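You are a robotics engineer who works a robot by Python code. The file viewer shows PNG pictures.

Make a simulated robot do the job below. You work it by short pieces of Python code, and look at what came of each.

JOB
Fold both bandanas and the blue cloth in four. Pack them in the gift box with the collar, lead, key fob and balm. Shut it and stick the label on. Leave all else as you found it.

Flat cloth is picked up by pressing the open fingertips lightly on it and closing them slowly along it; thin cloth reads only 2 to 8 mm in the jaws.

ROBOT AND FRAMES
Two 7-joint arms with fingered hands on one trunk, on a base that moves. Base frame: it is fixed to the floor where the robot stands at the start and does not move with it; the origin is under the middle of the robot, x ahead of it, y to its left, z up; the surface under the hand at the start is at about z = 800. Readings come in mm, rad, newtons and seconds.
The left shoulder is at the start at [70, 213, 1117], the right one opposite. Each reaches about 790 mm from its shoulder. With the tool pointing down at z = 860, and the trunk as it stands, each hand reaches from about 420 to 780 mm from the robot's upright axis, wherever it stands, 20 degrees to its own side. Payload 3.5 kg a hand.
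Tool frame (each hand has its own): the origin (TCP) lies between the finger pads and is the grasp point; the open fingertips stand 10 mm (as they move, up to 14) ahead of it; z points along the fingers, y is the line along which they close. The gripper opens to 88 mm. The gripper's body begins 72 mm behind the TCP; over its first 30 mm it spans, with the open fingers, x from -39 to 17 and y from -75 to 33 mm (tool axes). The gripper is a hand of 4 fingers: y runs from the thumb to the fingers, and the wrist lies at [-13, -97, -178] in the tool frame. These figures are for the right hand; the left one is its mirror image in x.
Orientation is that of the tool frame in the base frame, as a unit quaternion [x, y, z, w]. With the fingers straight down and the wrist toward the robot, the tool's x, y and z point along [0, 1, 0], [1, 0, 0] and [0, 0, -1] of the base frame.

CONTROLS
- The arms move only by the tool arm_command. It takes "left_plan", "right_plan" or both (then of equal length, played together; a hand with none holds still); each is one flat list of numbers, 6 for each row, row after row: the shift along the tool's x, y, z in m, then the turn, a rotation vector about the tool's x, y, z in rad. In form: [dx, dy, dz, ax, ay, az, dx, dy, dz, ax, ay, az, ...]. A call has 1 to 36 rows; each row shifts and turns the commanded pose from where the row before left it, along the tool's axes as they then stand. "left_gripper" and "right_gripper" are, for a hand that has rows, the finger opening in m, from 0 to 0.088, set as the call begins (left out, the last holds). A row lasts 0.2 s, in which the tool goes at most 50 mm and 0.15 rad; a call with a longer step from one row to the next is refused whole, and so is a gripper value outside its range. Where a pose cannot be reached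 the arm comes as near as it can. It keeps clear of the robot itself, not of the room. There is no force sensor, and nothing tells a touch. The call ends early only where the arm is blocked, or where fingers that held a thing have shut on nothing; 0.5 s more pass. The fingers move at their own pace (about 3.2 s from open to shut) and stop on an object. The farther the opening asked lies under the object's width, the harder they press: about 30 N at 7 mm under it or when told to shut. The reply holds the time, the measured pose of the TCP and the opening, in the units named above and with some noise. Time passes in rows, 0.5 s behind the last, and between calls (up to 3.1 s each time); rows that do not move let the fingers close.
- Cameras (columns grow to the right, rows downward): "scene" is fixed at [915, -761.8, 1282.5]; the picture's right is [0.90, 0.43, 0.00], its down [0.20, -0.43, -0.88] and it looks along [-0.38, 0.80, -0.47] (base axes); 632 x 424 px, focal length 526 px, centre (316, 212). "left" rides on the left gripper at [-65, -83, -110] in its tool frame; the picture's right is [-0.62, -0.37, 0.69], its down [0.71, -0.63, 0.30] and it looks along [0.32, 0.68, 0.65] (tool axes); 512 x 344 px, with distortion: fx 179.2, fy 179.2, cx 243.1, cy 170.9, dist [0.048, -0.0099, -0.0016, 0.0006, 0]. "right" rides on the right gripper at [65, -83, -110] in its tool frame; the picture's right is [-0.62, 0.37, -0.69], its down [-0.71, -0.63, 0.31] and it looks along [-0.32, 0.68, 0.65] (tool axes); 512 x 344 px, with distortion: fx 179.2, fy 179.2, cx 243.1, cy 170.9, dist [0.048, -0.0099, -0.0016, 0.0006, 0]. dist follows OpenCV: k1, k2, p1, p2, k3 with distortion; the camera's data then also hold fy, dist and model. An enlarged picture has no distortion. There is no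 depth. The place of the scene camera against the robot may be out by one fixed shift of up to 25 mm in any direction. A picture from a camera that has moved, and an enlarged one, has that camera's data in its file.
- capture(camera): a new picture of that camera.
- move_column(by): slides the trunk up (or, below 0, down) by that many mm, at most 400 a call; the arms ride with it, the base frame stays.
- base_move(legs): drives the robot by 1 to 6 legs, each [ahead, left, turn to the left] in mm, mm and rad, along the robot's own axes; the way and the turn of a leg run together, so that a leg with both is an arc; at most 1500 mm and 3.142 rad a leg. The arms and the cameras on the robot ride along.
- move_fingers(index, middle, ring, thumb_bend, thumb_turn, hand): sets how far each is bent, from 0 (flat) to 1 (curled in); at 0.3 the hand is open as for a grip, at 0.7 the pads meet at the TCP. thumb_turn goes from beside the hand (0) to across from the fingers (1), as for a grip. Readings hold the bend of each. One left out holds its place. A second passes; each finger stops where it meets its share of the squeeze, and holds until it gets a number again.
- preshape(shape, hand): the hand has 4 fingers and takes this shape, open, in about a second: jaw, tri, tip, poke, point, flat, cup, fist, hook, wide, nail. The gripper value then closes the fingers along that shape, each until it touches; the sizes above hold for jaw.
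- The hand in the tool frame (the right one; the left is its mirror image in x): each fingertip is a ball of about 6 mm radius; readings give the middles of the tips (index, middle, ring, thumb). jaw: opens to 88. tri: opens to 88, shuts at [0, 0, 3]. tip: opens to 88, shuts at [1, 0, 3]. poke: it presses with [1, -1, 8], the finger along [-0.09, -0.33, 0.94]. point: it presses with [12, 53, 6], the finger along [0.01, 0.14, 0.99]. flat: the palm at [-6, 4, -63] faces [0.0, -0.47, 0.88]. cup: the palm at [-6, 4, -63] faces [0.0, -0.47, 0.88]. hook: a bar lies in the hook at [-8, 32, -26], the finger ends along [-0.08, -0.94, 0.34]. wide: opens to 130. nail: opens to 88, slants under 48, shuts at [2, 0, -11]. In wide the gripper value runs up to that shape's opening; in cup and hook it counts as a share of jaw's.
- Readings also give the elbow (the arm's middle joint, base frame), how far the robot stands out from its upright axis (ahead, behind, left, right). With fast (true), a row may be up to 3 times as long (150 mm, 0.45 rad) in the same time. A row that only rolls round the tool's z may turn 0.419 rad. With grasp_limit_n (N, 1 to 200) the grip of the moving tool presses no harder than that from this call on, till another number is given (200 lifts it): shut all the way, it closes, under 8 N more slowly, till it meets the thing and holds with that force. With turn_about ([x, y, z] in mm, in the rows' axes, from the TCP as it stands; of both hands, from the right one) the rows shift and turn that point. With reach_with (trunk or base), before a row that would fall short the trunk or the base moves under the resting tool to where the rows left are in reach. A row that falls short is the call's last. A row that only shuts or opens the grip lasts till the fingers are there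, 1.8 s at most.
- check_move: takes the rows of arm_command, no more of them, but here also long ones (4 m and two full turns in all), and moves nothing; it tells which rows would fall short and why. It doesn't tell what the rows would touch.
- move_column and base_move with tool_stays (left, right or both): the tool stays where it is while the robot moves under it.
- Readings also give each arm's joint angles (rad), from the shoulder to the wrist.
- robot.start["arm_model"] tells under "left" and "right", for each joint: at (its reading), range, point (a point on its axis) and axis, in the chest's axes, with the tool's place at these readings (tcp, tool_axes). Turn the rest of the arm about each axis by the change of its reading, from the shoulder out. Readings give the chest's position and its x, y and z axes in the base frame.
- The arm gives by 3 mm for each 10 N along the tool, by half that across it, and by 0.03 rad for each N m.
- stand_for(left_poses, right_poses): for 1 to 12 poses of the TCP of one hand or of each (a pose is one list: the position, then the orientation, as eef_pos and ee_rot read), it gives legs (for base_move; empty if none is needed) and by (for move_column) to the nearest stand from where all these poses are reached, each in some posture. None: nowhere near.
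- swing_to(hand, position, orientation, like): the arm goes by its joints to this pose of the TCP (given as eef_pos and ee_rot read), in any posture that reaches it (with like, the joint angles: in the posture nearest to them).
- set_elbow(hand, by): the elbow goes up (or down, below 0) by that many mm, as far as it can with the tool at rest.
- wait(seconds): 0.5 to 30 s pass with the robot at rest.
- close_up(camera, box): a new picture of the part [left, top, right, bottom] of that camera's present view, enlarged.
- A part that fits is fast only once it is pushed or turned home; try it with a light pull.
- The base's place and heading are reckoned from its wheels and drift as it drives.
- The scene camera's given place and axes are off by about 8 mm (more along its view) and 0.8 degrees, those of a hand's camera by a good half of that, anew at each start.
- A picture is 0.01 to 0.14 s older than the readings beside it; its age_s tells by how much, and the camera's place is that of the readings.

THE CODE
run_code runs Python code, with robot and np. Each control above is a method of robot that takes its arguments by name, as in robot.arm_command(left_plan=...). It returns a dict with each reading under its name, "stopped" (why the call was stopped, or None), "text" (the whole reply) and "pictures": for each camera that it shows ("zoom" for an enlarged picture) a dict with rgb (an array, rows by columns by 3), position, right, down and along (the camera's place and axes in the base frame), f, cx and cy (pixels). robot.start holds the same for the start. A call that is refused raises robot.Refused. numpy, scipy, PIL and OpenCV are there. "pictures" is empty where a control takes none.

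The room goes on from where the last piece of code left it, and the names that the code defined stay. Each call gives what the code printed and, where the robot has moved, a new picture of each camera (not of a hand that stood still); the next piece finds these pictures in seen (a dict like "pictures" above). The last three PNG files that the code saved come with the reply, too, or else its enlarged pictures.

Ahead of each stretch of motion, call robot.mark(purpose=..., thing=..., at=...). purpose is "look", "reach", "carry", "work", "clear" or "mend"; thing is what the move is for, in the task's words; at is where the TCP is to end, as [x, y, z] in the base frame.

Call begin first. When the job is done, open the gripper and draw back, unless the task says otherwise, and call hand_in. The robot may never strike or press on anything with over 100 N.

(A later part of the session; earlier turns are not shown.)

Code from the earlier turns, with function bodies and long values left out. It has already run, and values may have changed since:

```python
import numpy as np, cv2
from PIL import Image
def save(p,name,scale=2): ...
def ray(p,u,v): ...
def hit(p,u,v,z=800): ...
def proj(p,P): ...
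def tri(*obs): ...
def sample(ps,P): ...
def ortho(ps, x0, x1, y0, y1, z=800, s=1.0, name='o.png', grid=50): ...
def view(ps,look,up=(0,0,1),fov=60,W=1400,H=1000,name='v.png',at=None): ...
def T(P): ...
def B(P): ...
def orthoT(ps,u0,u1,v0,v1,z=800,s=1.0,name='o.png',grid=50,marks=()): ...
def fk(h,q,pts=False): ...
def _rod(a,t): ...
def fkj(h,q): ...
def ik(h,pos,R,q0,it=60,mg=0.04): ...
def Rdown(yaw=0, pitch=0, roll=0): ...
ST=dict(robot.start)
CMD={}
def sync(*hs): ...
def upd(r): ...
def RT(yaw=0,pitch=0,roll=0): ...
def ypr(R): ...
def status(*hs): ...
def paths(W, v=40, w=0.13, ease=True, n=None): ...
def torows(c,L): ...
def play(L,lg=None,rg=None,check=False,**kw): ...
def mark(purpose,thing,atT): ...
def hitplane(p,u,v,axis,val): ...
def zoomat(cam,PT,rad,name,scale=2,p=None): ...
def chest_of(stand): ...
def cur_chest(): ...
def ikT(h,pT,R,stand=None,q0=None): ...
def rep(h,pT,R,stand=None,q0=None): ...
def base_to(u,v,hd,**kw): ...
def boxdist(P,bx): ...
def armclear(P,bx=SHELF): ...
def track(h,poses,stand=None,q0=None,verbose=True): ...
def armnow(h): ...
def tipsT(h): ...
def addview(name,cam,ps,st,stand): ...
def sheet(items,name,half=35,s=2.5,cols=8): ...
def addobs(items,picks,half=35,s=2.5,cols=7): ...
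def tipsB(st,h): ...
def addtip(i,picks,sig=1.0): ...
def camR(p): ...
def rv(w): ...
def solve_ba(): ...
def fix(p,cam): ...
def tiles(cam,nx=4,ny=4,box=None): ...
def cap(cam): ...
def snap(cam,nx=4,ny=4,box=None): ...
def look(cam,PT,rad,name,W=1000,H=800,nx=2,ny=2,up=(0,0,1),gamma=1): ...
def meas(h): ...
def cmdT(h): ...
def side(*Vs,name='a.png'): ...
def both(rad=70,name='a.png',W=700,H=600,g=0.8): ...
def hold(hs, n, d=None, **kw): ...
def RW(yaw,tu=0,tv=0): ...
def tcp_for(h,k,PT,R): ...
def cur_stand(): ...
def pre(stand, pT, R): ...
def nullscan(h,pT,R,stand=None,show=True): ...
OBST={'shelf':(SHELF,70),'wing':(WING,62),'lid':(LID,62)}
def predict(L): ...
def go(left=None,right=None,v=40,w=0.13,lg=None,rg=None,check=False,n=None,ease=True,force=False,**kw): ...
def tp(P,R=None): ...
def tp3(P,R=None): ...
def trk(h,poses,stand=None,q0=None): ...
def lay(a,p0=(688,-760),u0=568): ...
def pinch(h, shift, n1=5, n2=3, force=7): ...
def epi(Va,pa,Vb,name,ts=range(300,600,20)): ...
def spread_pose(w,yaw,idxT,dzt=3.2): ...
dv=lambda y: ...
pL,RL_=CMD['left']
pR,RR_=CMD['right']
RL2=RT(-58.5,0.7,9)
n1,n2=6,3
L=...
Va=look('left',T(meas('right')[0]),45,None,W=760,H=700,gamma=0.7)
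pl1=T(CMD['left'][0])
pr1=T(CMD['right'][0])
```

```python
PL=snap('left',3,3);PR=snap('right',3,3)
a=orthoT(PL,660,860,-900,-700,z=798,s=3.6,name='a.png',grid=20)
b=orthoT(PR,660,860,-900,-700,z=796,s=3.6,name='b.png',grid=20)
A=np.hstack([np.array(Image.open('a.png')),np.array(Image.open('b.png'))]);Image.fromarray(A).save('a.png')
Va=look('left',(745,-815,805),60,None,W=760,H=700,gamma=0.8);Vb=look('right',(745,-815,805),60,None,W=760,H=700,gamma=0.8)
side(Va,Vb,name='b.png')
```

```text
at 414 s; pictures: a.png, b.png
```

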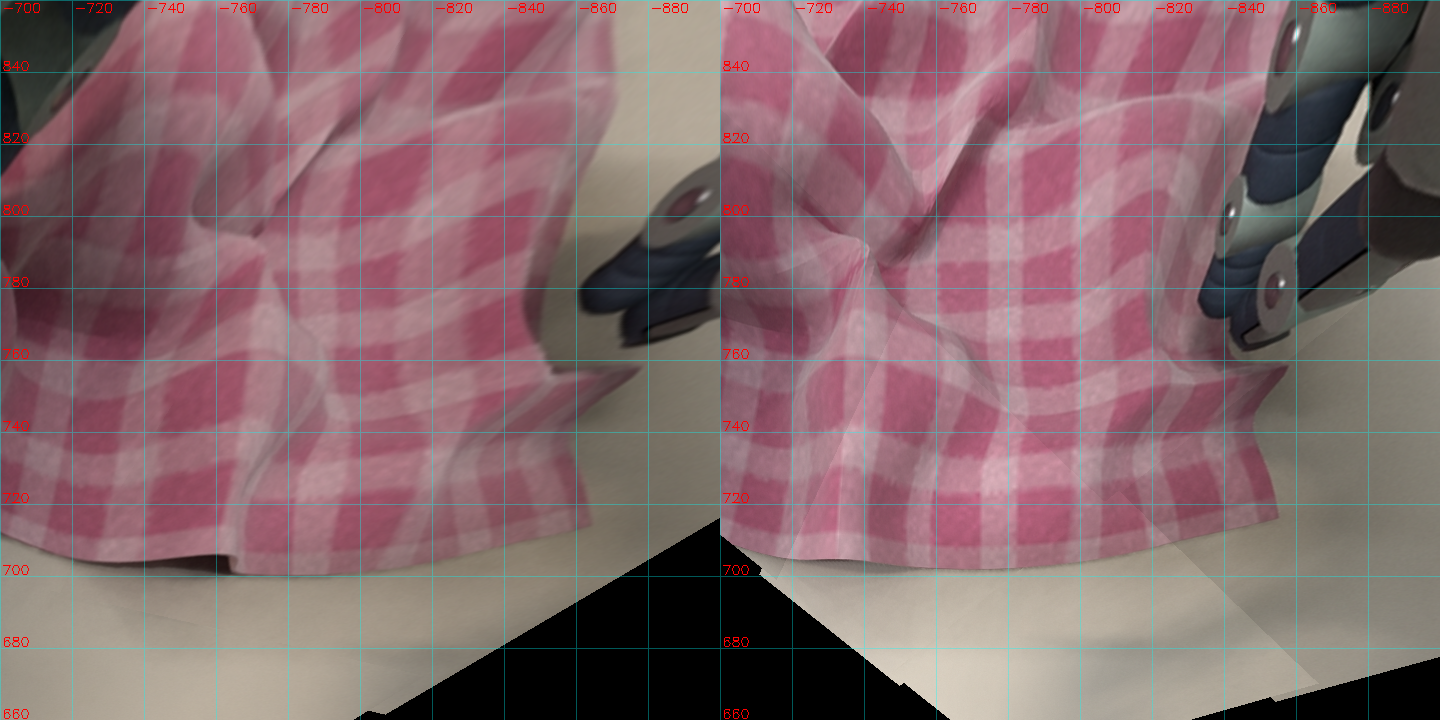

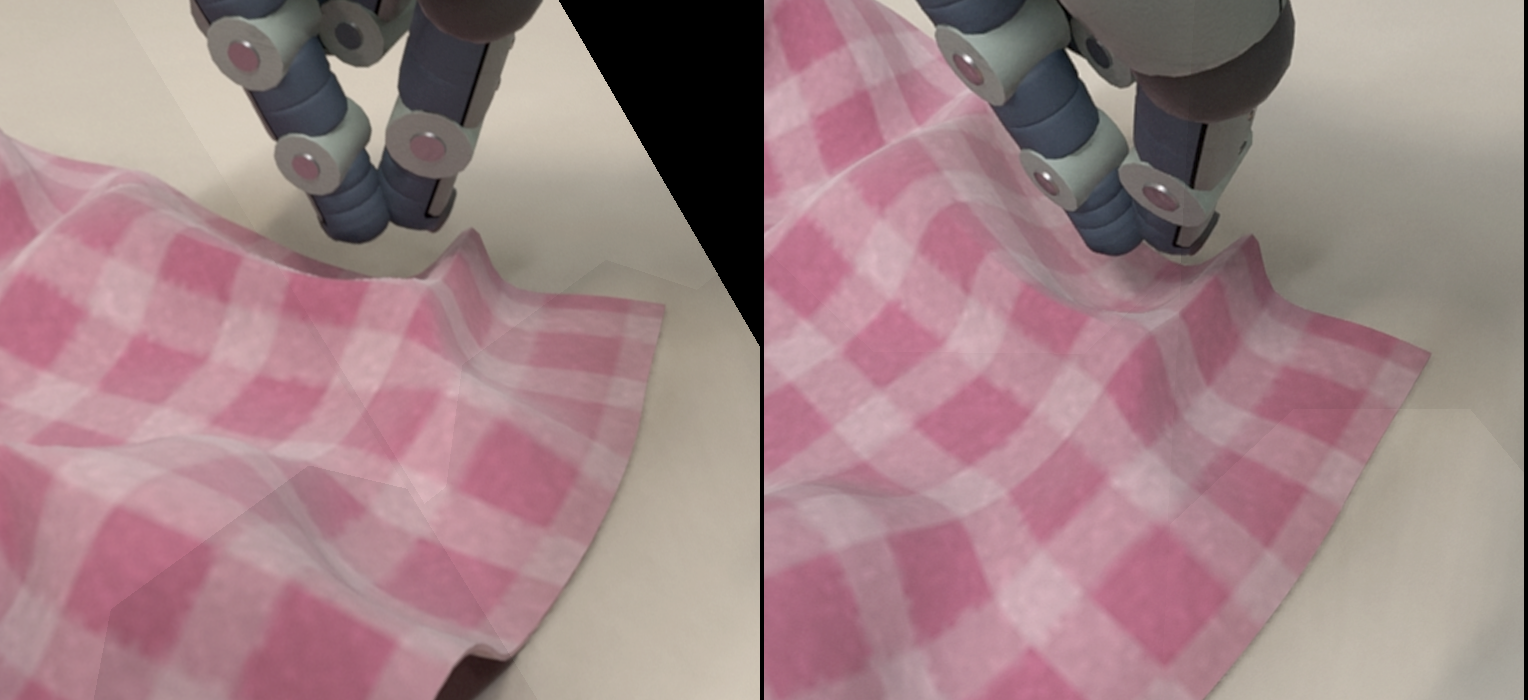

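```python
Rr=RT(4.5,0.8,-13);pr=np.array([747.3,-832.7,803.])
mark('mend','pink bandana right corner',pr)
go(right=[(pr+[0,0,19],Rr)],v=4,n=3,rg=32,grasp_limit_n=15)
print(ST['right_gripper_width'],tipsT('right')[[0,3]])
go(right=[(pr,Rr)],v=7,n=3)
status();print(tipsT('right')[[0,3]],np.array(ST['right_fingertips'])[[0,3]])
Va=look('left',pr,45,None,W=760,H=700,gamma=0.8);Vb=look('right',pr,45,None,W=760,H=700,gamma=0.8)
side(Va,Vb,name='b.png')
```

```text
right {'shelf': 62, 'wing': 247, 'lid': 341} ik miss 0
Traceback (most recent call last):
  File "code191", line 3, in <module>
    go(right=[(pr+[0,0,19],Rr)],v=4,n=3,rg=32,grasp_limit_n=15)
    ~~^^^^^^^^^^^^^^^^^^^^^^^^^^^^^^^^^^^^^^^^^^^^^^^^^^^^^^^^^
  File "code82", line 23, in go
    if (bad or worst>4) and not check and not force: raise RuntimeError('not moved: clearance or reach '+h)
                                                     ^^^^^^^^^^^^^^^^^^^^^^^^^^^^^^^^^^^^^^^^^^^^^^^^^^^^^^
RuntimeError: not moved: clearance or reach right
at 414 s; pictures: none, as the robot has not moved
```

```python
Rr=RT(1,0.8,-13.5);pr=np.array([747.3,-831.5,803.])
mark('mend','pink bandana right corner',pr)
go(right=[(pr+[0,0,19],Rr),(pr,Rr)],check=True)
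go(right=[(pr+[0,0,19],Rr)],v=4,n=3,rg=32,grasp_limit_n=15)
print(ST['right_gripper_width'],tipsT('right')[[0,3]])
go(right=[(pr,Rr)],v=7,n=3)
status();print(tipsT('right')[[0,3]],np.array(ST['right_fingertips'])[[0,3]])
Va=look('left',pr,45,None,W=760,H=700,gamma=0.8);Vb=look('right',pr,45,None,W=760,H=700,gamma=0.8)
side(Va,Vb,name='b.png')
```

```text
right {'shelf': 63, 'wing': 251, 'lid': 344} ik miss 0
1 rows: every row is in reach
32.8 [[ 770.8 -830.9  817. ]
 [ 722.7 -833.3  818.9]]
right {'shelf': 63, 'wing': 251, 'lid': 344} ik miss 0
Traceback (most recent call last):
  File "code192", line 6, in <module>
    go(right=[(pr,Rr)],v=7,n=3)
    ~~^^^^^^^^^^^^^^^^^^^^^^^^^
  File "code82", line 23, in go
    if (bad or worst>4) and not check and not force: raise RuntimeError('not moved: clearance or reach '+h)
                                                     ^^^^^^^^^^^^^^^^^^^^^^^^^^^^^^^^^^^^^^^^^^^^^^^^^^^^^^
RuntimeError: not moved: clearance or reach right
at 415 s; pictures: scene, right
```

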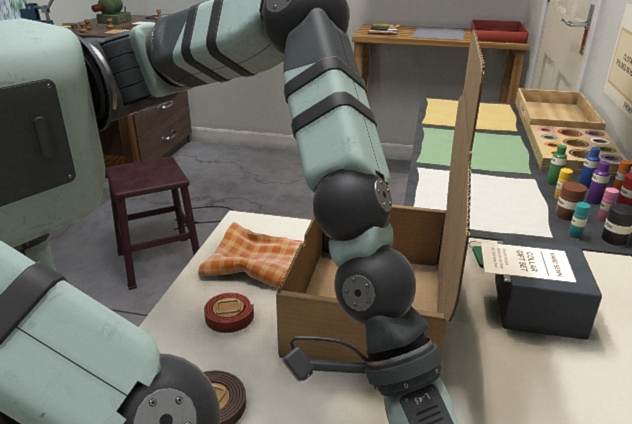

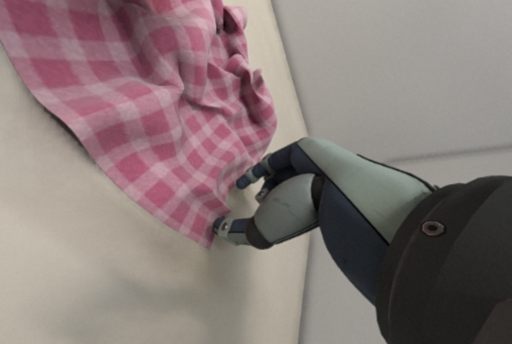

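```python
OBST['shelf']=(OBST['shelf'][0],62)
Rr=RT(1,2.0,-14);pr=np.array([747.8,-831.3,803.])
go(right=[(pr,Rr)],v=7,n=3)
status();print(tipsT('right')[[0,3]],np.array(ST['right_fingertips'])[[0,3]],armclear(armnow('right')))
Va=look('left',pr,45,None,W=760,H=700,gamma=0.8);Vb=look('right',pr,45,None,W=760,H=700,gamma=0.8)
side(Va,Vb,name='b.png')
```

```text
left T [ 759.2 -660.7  825.2] ypr [-58.6   0.8   8.9] w 0.0 err [-0.5  0.9  0.2] elb [ 585.8 -388.7 1194. ] q [1.98, 0.16, 0.61, 1.44, 0.34, 0.07, -0.8]
right T [ 748.9 -829.4  805.3] ypr [  1.    1.7 -14. ] w 32.4 err [1.1 1.9 2.3] elb [ 406.5 -782.6 1148.1] q [1.82, -0.04, 0.45, 1.02, 0.31, -0.07, -0.7]
t 415.9 stopped None base T [ 165.3 -453.2] -26.4 chest z 1099.4
[[ 771.8 -830.1  802.3]
 [ 725.7 -830.3  803.3]] [[ -0.2  22.8   3.9]
 [ -0.2 -23.3   1.4]] 63.036551458715245
at 416 s; pictures: scene, right, b.png
```

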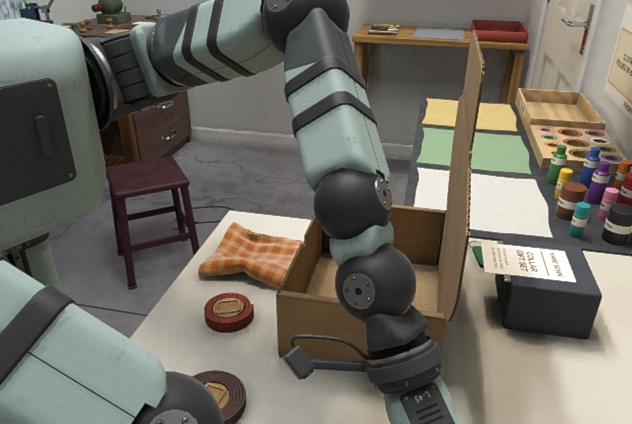

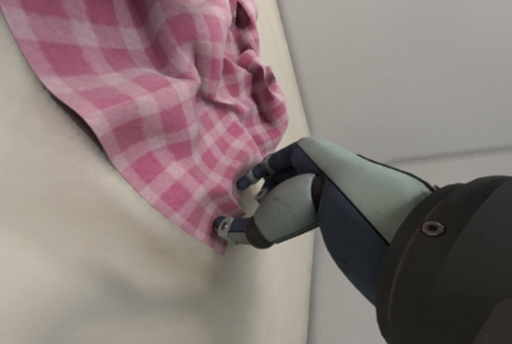

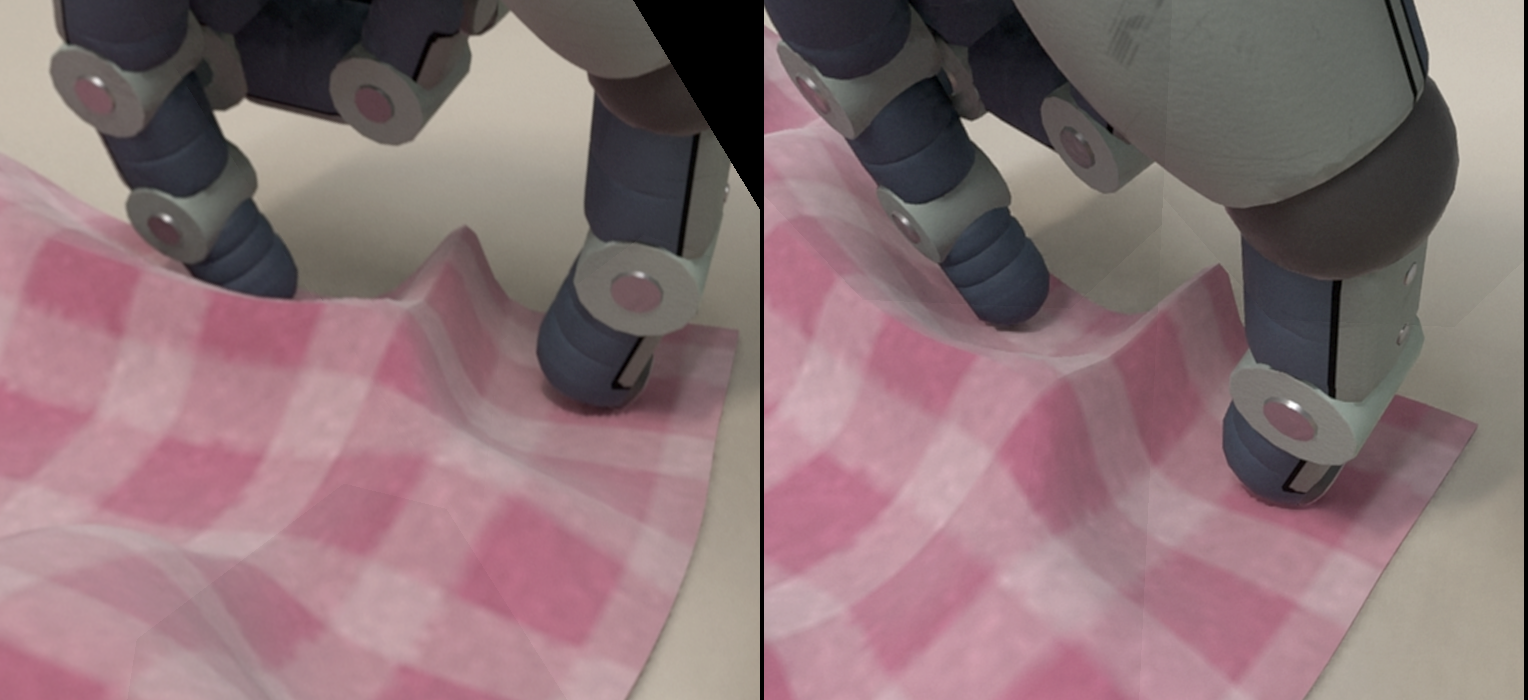

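```python
pinch('right',[-3,0,0.6],n1=4,n2=3,force=7)
status('right');print(np.array(ST['right_fingertips'])[[0,3]])
Va=look('left',pr,40,None,W=760,H=700,gamma=0.8);Vb=look('right',pr,40,None,W=760,H=700,gamma=0.8)
side(Va,Vb,name='b.png')
```

```text
right T [ 747.7 -829.   805.6] ypr [  1.1   2.1 -14.1] w 0.0 err [2.9 2.3 2. ] elb [ 405.1 -784.2 1151.1] q [1.83, -0.04, 0.46, 1.04, 0.3, -0.04, -0.7]
t 419.4 stopped None base T [ 165.3 -453.3] -26.4 chest z 1099.4
[[ 2.9  2.2  3.5]
 [-1.9 -8.5  4.1]]
at 419 s; pictures: scene, right, b.png
```

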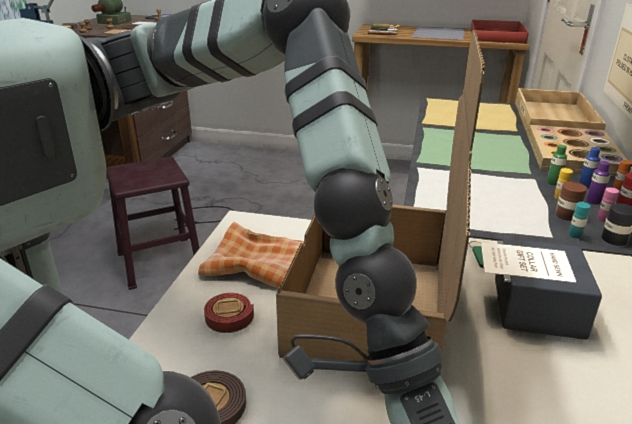

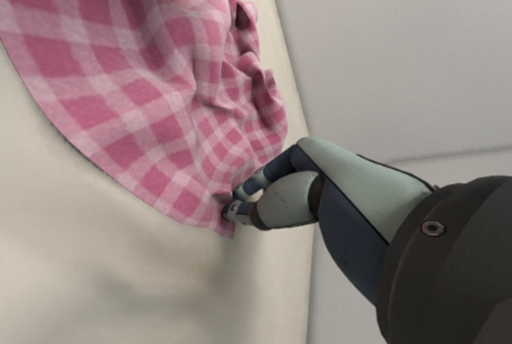

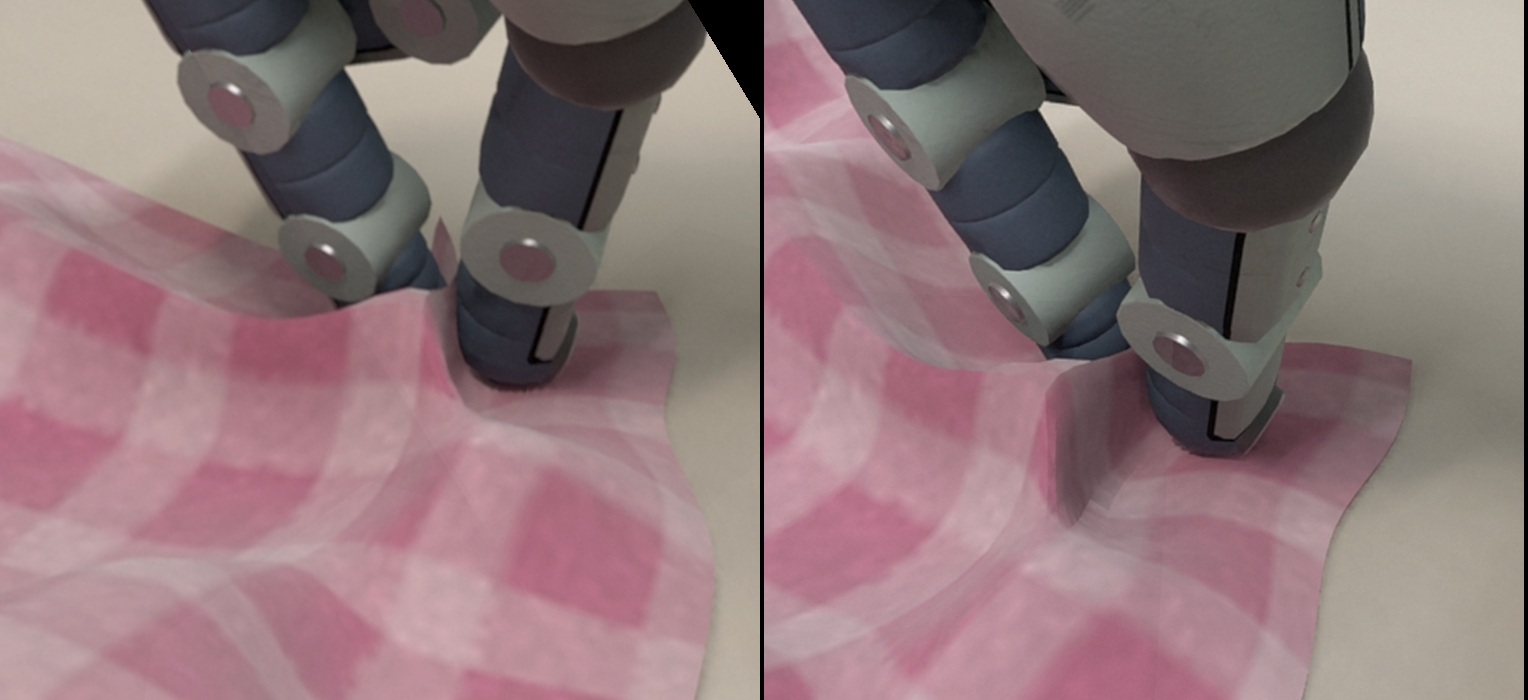

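```python
Rl=RT(-50,0,6);Rr=RT(0,0,-14)
ql=trk('left',[((750,-650,860),RT(-56,0,9)),((700,-625,980),Rl),((620,-605,1085),Rl),((585,-605,1060),Rl),((660,-605,990),Rl),((725,-605,915),Rl),((690,-605,880),Rl),((620,-605,812),RT(-58,0,3))])
qr=trk('right',[((745,-828,860),Rr),((700,-818,980),Rr),((620,-812,1085),Rr),((585,-815,1060),Rr),((660,-815,990),Rr),((725,-815,915),Rr),((690,-815,880),Rr),((630,-815,810),Rr)])
```

```text
l [ 750 -650  860] [-56.  -0.   9.] OK q 2.08 0.18 0.63 1.52 0.42 0.04 -0.73 elb [ 580. -377. 1220.] j5 [ 654. -548. 1096.] {'shelf': 389, 'wing': 58, 'lid': 119} cam [ 636. -627.  958.]
   l [ 700 -625  980] [-50.  -0.   6.] OK q 2.42 0.27 0.75 1.78 0.62 -0.08 -0.52 elb [ 537. -327. 1301.] j5 [ 596. -524. 1212.] {'shelf': 371, 'wing': 66, 'lid': 129} cam [ 588. -610. 1083.]
   l [ 620 -605 1085] [-50.  -0.   6.] OK q 2.74 0.32 0.89 1.94 0.77 -0.30 -0.37 elb [ 472. -283. 1356.] j5 [ 506. -498. 1305.] {'shelf': 349, 'wing': 119, 'lid': 149} cam [ 508. -590. 1188.]
   l [ 585 -605 1060] [-50.  -0.   6.] OK q 2.75 0.30 0.94 2.08 0.77 -0.22 -0.24 elb [ 467. -287. 1358.] j5 [ 476. -498. 1285.] {'shelf': 325, 'wing': 224, 'lid': 205} cam [ 473. -590. 1163.]
   l [ 660 -605  990] [-50.  -0.   6.] OK q 2.52 0.32 0.78 1.96 0.67 -0.04 -0.43 elb [ 522. -305. 1319.] j5 [ 558. -504. 1224.] {'shelf': 327, 'wing': 147, 'lid': 164} cam [ 548. -590. 1093.]
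   l [ 725 -605  915] [-50.  -0.   6.] OK q 2.28 0.32 0.67 1.77 0.53 0.05 -0.61 elb [ 566. -324. 1267.] j5 [ 628. -506. 1153.] {'shelf': 364, 'wing': 79, 'lid': 112} cam [ 613. -590. 1018.]
   l [ 690 -605  880] [-50.  -0.   6.] OK q 2.24 0.30 0.67 1.89 0.53 0.20 -0.53 elb [ 571. -334. 1258.] j5 [ 602. -509. 1123.] {'shelf': 380, 'wing': 84, 'lid': 115} cam [ 578. -590.  983.]
   l [ 620 -605  812] [-58.  -0.   3.] OK q 2.09 0.29 0.65 2.04 0.40 0.43 -0.61 elb [ 589. -344. 1221.] j5 [ 572. -497. 1059.] {'shelf': 370, 'wing': 121, 'lid': 144} cam [ 516. -572.  918.]
   r [ 745 -828  860] [  0.  -0. -14.] OK q 1.96 -0.03 0.48 1.09 0.37 -0.16 -0.68 elb [ 400. -777. 1187.] j5 [ 598. -778. 1084.] {'shelf': 66, 'wing': 246, 'lid': 338} cam [ 662. -738.  951.]
   r [ 700 -818  980] [  0.  -0. -14.] OK q 2.32 0.07 0.54 1.40 0.46 -0.23 -0.64 elb [ 343. -780. 1284.] j5 [ 550. -766. 1200.] {'shelf': 92, 'wing': 247, 'lid': 339} cam [ 617. -728. 1071.]
   r [ 620 -812 1085] [  0.  -0. -14.] OK q 2.69 0.22 0.58 1.67 0.55 -0.36 -0.64 elb [ 251. -781. 1352.] j5 [ 466. -756. 1297.] {'shelf': 129, 'wing': 262, 'lid': 347} cam [ 537. -722. 1176.]
   r [ 585 -815 1060] [  0.  -0. -14.] OK q 2.74 0.30 0.56 1.87 0.55 -0.24 -0.62 elb [ 227. -796. 1354.] j5 [ 434. -763. 1279.] {'shelf': 135, 'wing': 325, 'lid': 378} cam [ 502. -725. 1151.]
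   r [ 660 -815  990] [  0.  -0. -14.] OK q 2.44 0.15 0.55 1.61 0.48 -0.16 -0.62 elb [ 312. -791. 1308.] j5 [ 512. -765. 1214.] {'shelf': 129, 'wing': 277, 'lid': 357} cam [ 577. -725. 1081.]
   r [ 725 -815  915] [  0.  -0. -14.] OK q 2.14 0.01 0.52 1.27 0.43 -0.16 -0.65 elb [ 377. -778. 1238.] j5 [ 577. -765. 1139.] {'shelf': 114, 'wing': 242, 'lid': 332} cam [ 642. -725. 1006.]
   r [ 690 -815  880] [  0.  -0. -14.] OK q 2.15 0.07 0.51 1.47 0.40 0.00 -0.62 elb [ 368. -794. 1240.] j5 [ 550. -770. 1112.] {'shelf': 97, 'wing': 244, 'lid': 334} cam [ 607. -725.  971.]
   r [ 630 -815  810] [  0.  -0. -14.] OK q 2.08 0.14 0.45 1.71 0.34 0.28 -0.62 elb [ 365. -818. 1222.] j5 [ 504. -780. 1052.] {'shelf': 55, 'wing': 262, 'lid': 348} cam [ 547. -725.  901.]
at 419 s; pictures: none, as the robot has not moved
```

```python
mark('carry','pink bandana',(620,-605,1085))
go(left=[((752,-655,850),RT(-57,0,9)),((738,-640,895),RT(-55,0,8))],right=[((744,-830,835),RT(0,1,-14)),((732,-824,890),RT(0,0,-14))],v=[9,18],lg=0,rg=0,grasp_limit_n=10)
status();print(np.array(ST['left_fingertips'])[[0,3]],np.array(ST['right_fingertips'])[[0,3]])
VL5,VR5=both(90,'a.png',W=760,H=700,g=0.7)
```

```text
left T [ 737.4 -640.   895.3] ypr [-55.2  -0.    8.2] w 0.0 err [-0.6  0.   0.3] elb [ 569.1 -357.3 1249.1] q [2.19, 0.24, 0.67, 1.64, 0.47, 0.03, -0.7]
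right T [ 733.2 -823.1  889.4] ypr [  0.3   0.2 -14. ] w 0.0 err [ 1.2  0.9 -0.6] elb [ 385.4 -779.6 1218. ] q [2.07, -0.02, 0.49, 1.2, 0.39, -0.15, -0.65]
t 421.4 stopped None base T [ 165.3 -453.3] -26.4 chest z 1099.2
[[-1.8  1.9  3.2]
 [ 2.4 -6.8  3.7]] [[ 3.   1.4  2.6]
 [-3.2 -8.7  2.8]]
at 422 s; pictures: scene, right, left, a.png
```

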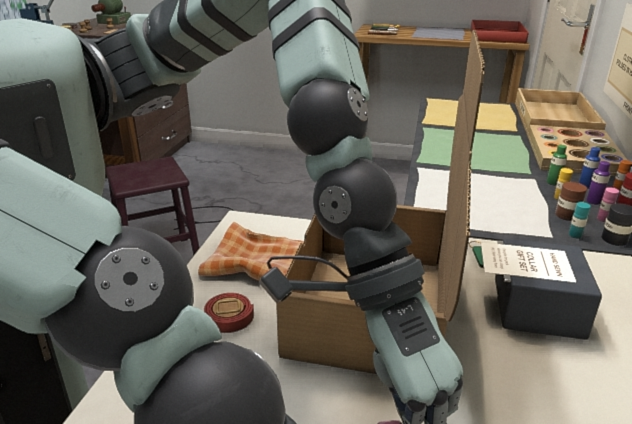

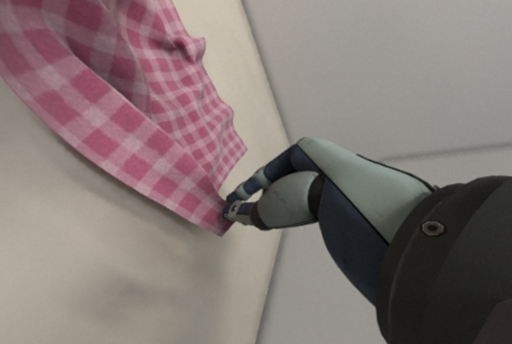

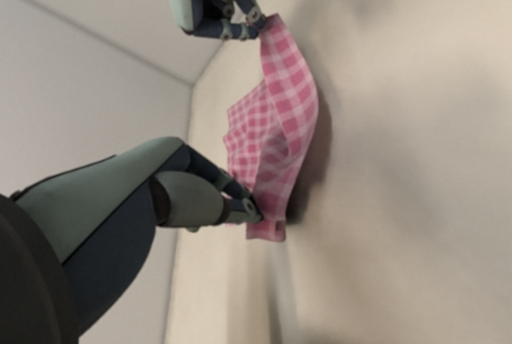

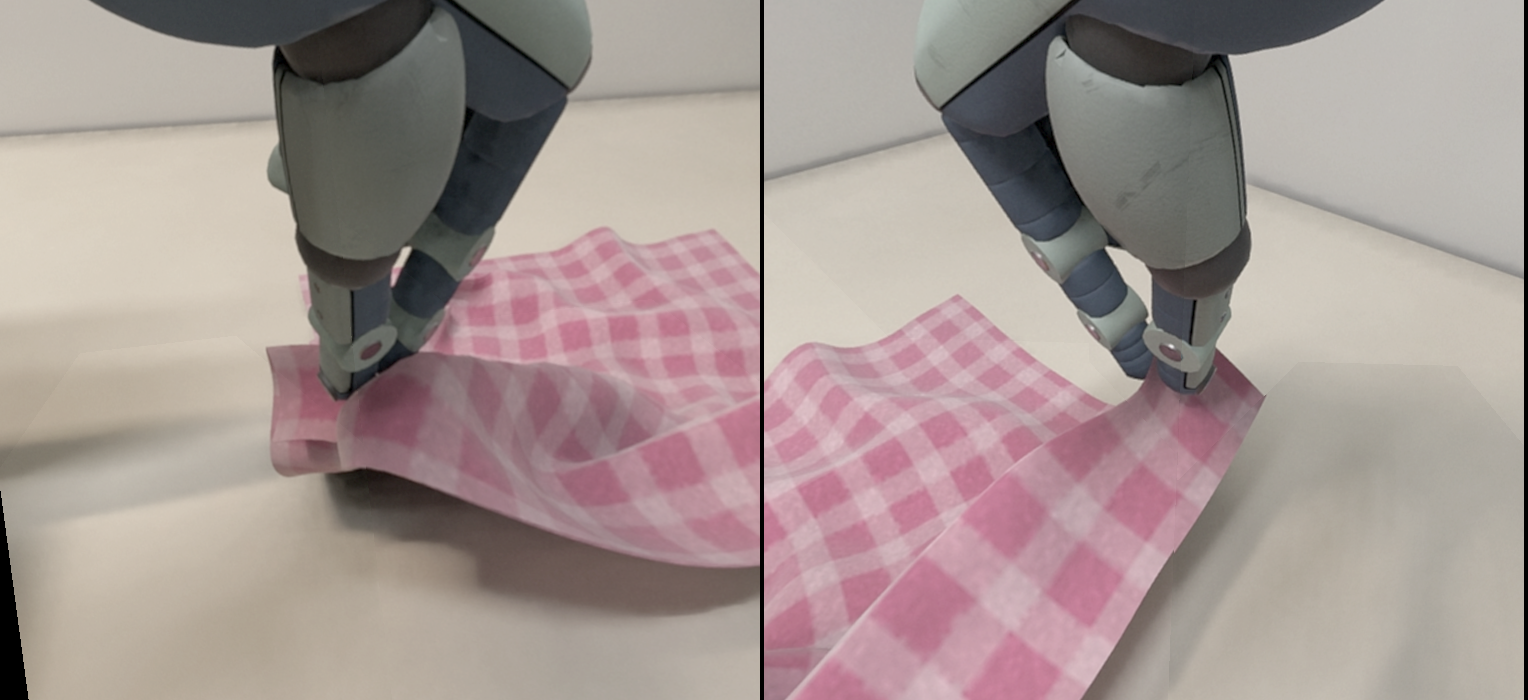

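```python
go(left=[((700,-625,985),RT(-52,0,6)),((625,-608,1075),RT(-50,0,6))],right=[((698,-820,980),RT(0,0,-14)),((622,-813,1075),RT(0,0,-14))],v=22,lg=0,rg=0,grasp_limit_n=7)
hold(['left','right'],3)
status();print(np.array(ST['left_fingertips'])[[0,3]],np.array(ST['right_fingertips'])[[0,3]])
Va=look('left',(625,-720,960),190,None,W=760,H=800,gamma=0.8);Vb=look('right',(625,-720,960),190,None,W=760,H=800,gamma=0.8)
side(Va,Vb,name='b.png')
```

```text
left T [ 624.  -608.3 1075.1] ypr [-50.1   0.2   6.1] w 0.0 err [-1.  -0.3  0.1] elb [ 473.6 -286.8 1354.1] q [2.72, 0.33, 0.89, 1.97, 0.76, -0.27, -0.37]
right T [ 622.7 -812.9 1074.6] ypr [  0.1  -0.1 -14. ] w 0.0 err [ 0.7  0.1 -0.4] elb [ 254.6 -782.2 1347.9] q [2.67, 0.2, 0.58, 1.67, 0.54, -0.34, -0.62]
t 427.3 stopped None base T [ 165.3 -453.3] -26.4 chest z 1099.1
[[-0.7  3.9  4. ]
 [ 2.7 -6.4  4.5]] [[ 3.   1.4  2.6]
 [-1.9 -8.8  3. ]]
at 429 s; pictures: scene, right, left, b.png
```

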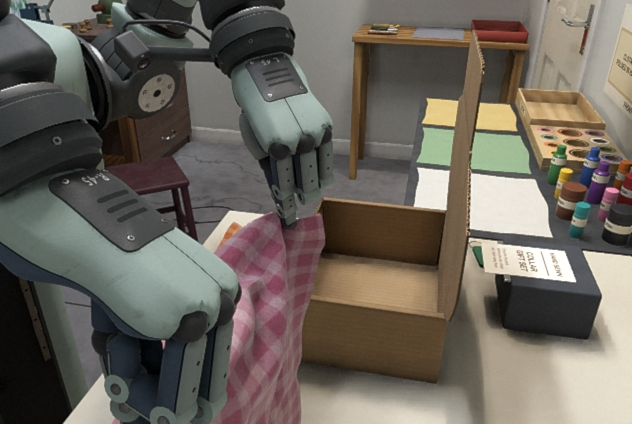

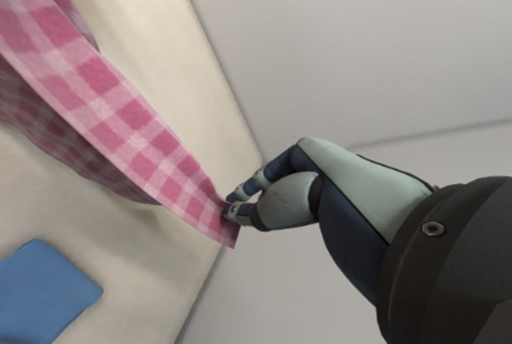

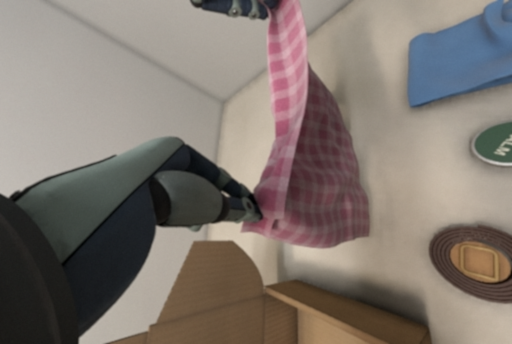

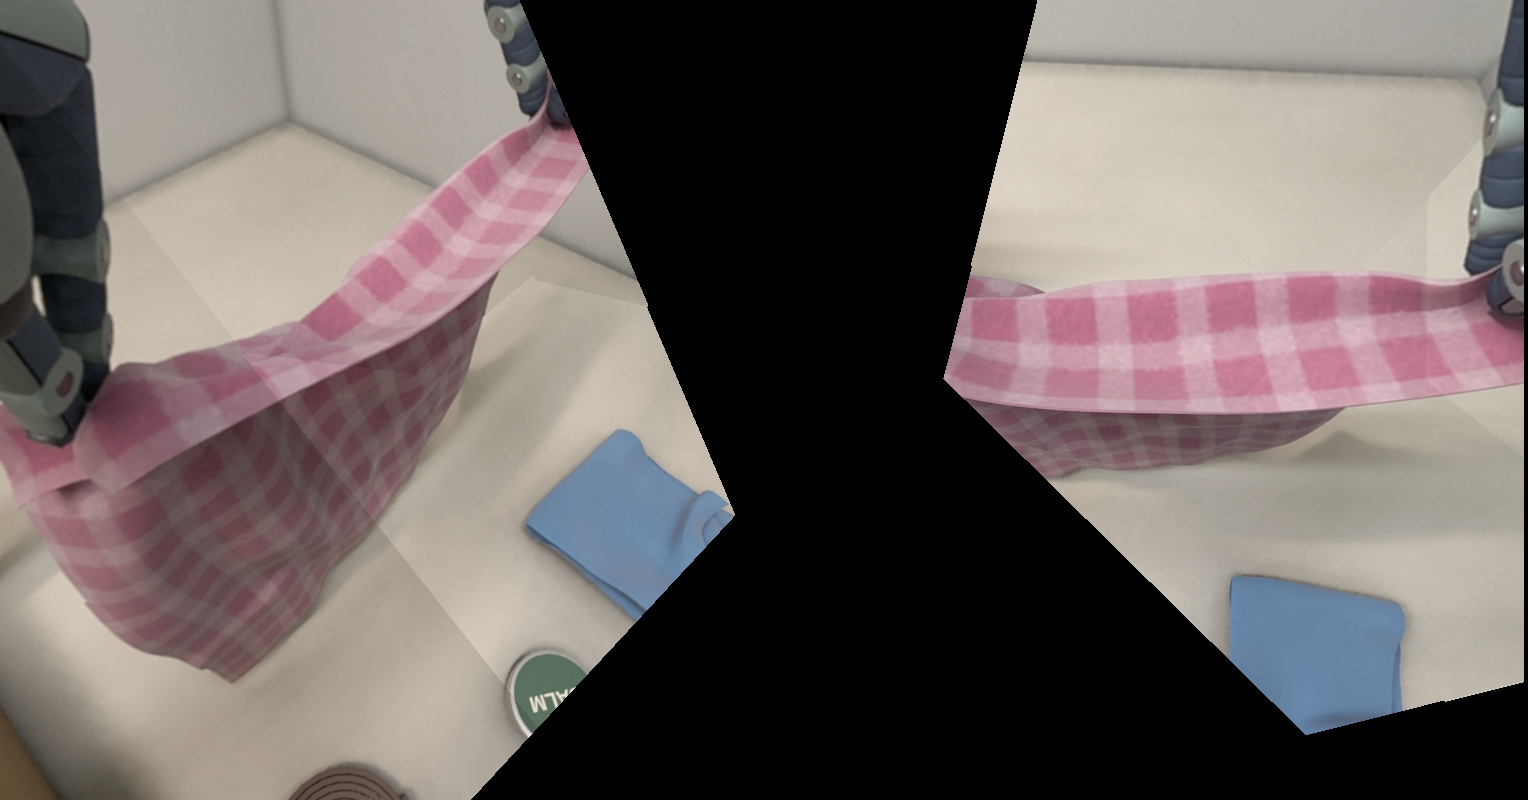

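```python
Va=look('left',(630,-690,830),150,'a.png',W=1100,H=850,gamma=0.6)
Vb=look('right',(630,-740,830),170,'b.png',W=1100,H=850,gamma=0.6)
Vs=look('scene',(625,-650,1000),130,'c.png',W=1000,H=850,gamma=0.8)
for V in (Va,Vb,Vs):print(T(np.array(V['position'])))
```

```text
[ 515.9 -594.5 1173.2]
[ 538.7 -724.3 1167.2]
[ 727.4 -948.6 1271.4]
at 429 s; pictures: a.png, b.png, c.png
```

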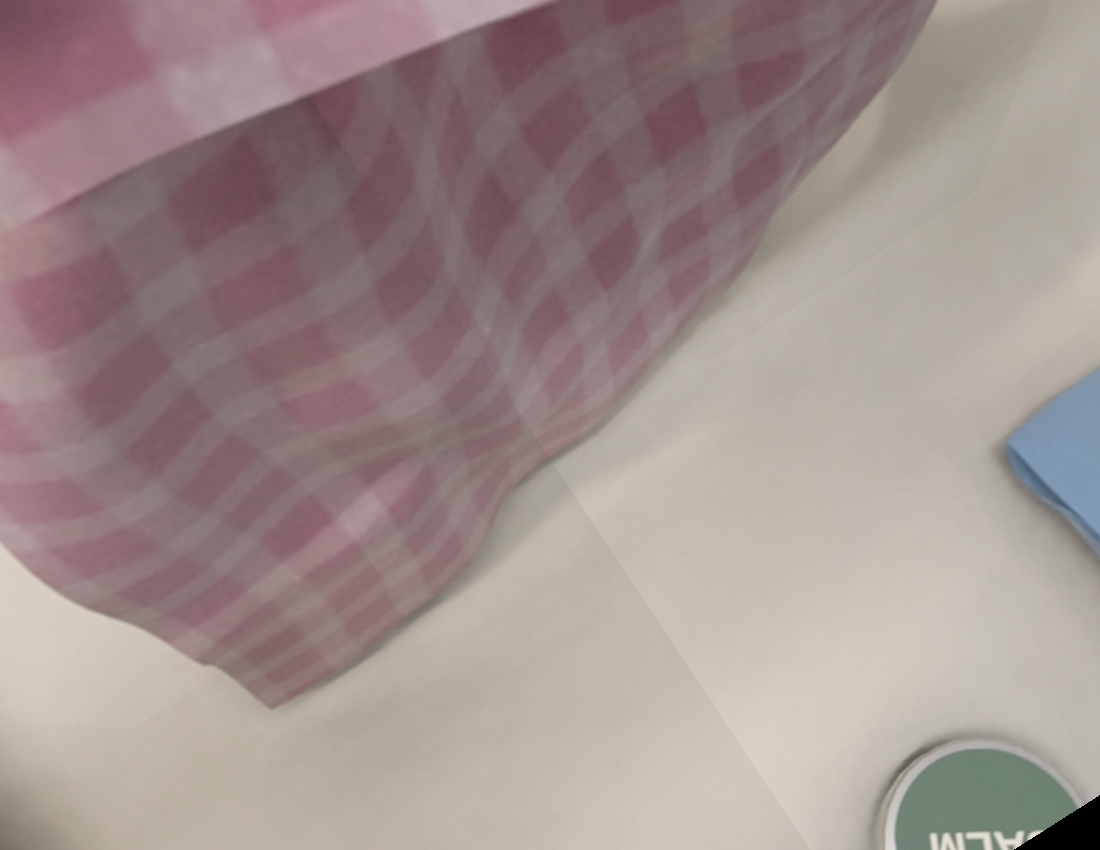

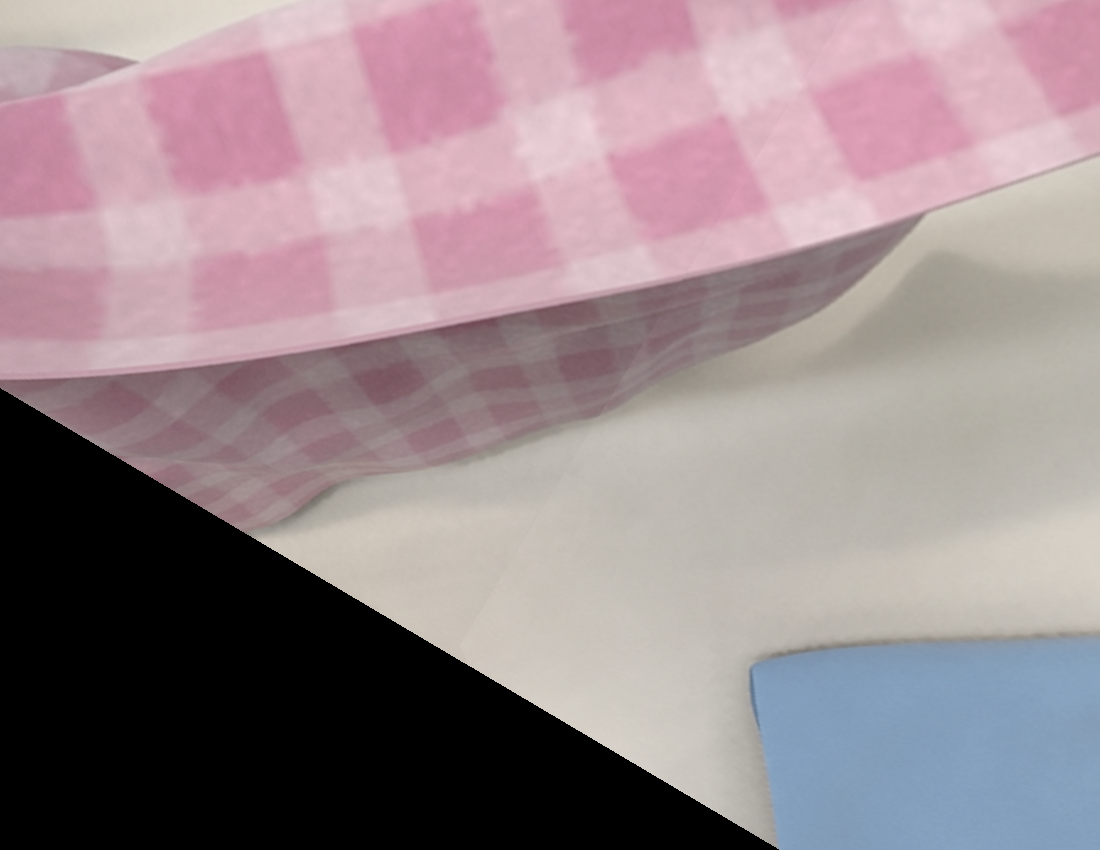

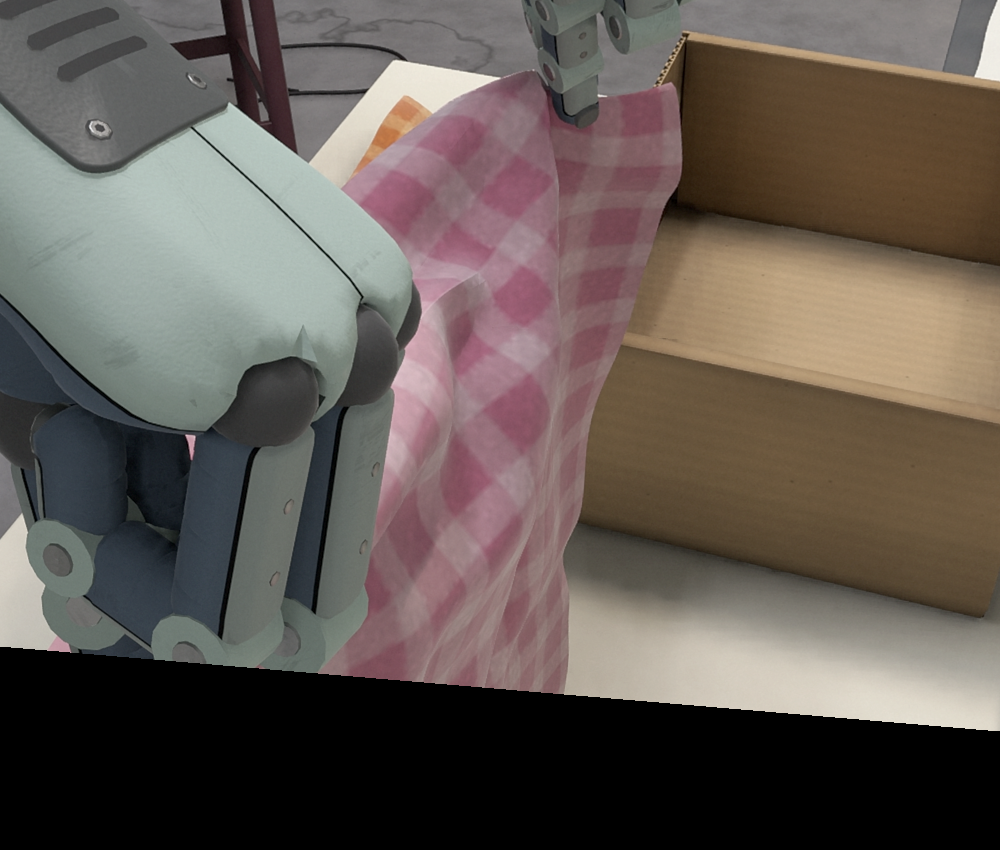

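```python
for px in ((273,709),(330,680),(430,605),(505,497),(600,430),(680,335),(745,265)):
    print(px,T(hit(Va,*px,799)),T(hit(Va,*px,820)))
for px in ((270,525),(335,484),(440,465),(600,415),(820,313)):
    print(px,T(hit(Vb,*px,797)),T(hit(Vb,*px,820)))
print('shadow',T(hit(Vb,940,255,797)),T(hit(Vb,820,360,797)))
print(T(tri((Va,505,497),(Vb,335,484))[0]))
PL=snap('left',3,3)
orthoT(PL,540,780,-900,-520,z=799,s=3,name='a.png',grid=20);
```

```text
(273, 709) [ 624.1 -586.5  799. ] [ 618.  -586.9  820. ]
(330, 680) [ 620.5 -603.1  799. ] [ 614.6 -602.6  820. ]
(430, 605) [ 619.6 -637.3  799. ] [ 613.8 -634.9  820. ]
(505, 497) [ 631.2 -673.9  799. ] [ 624.7 -669.5  820. ]
(600, 430) [ 629.5 -709.   799. ] [ 623.2 -702.5  820. ]
(680, 335) [ 637.8 -748.4  799. ] [ 630.9 -739.8  820. ]
(745, 265) [ 643.  -780.5  799. ] [ 635.9 -770.1  820. ]
(270, 525) [ 620.8 -644.3  797. ] [ 615.7 -649.3  820. ]
(335, 484) [ 631.  -667.2  797. ] [ 625.3 -670.7  820. ]
(440, 465) [ 631.5 -702.7  797. ] [ 625.7 -704.1  820. ]
(600, 415) [ 639.5 -758.9  797. ] [ 633.3 -756.7  820. ]
(820, 313) [ 662.8 -841.2  797. ] [ 655.1 -834.   820. ]
shadow [ 677.  -888.2  797. ] [ 646.  -837.2  797. ]
[ 626.  -670.2  816.5]
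at 429 s; pictures: a.png
```

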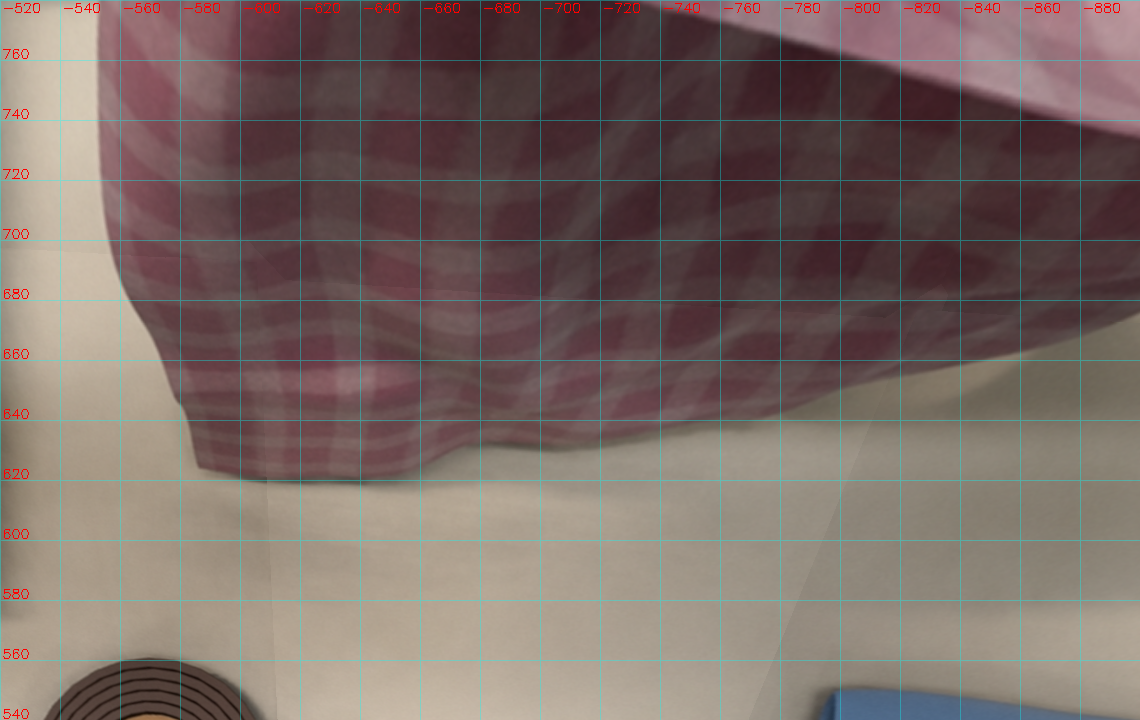

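```python
go(left=[((590,-598,1092),RT(-45,0,5))],right=[((590,-818,1080),RT(0,0,-14))],v=9,lg=0,rg=0,grasp_limit_n=7)
hold(['left','right'],2)
status();print(np.array(ST['left_fingertips'])[[0,3]],np.array(ST['right_fingertips'])[[0,3]])
Va=look('left',(595,-720,960),200,None,W=760,H=800,gamma=0.7);Vb=look('right',(595,-720,960),200,None,W=760,H=800,gamma=0.7)
side(Va,Vb,name='b.png')
PL=snap('left',3,3);PR=snap('right',3,3)
orthoT(PL,520,720,-900,-520,z=799,s=2,name='a.png',grid=20);orthoT(PR,520,720,-900,-520,z=797,s=2,name='c.png',grid=20)
Image.fromarray(np.hstack([np.array(Image.open('a.png')),np.array(Image.open('c.png'))])).save('a.png');import os;os.remove('c.png')
```

```text
left T [ 589.2 -598.6 1091.9] ypr [-44.9  -0.    5.1] w 0.0 err [-0.8 -0.6 -0.1] elb [ 462.3 -277.9 1360.1] q [2.77, 0.35, 1.02, 2.03, 0.91, -0.3, -0.22]
right T [ 591.1 -817.5 1079.5] ypr [  0.1  -0.1 -14. ] w 0.0 err [ 1.1  0.5 -0.5] elb [ 224.9 -790.9 1356.9] q [2.75, 0.26, 0.56, 1.79, 0.55, -0.32, -0.62]
t 431.4 stopped None base T [ 165.3 -453.3] -26.4 chest z 1099.4
[[-0.7  3.9  4. ]
 [ 2.4 -6.   4. ]] [[ 3.   1.4  2.6]
 [-1.9 -8.8  3. ]]
at 432 s; pictures: scene, right, left, b.png, a.png
```

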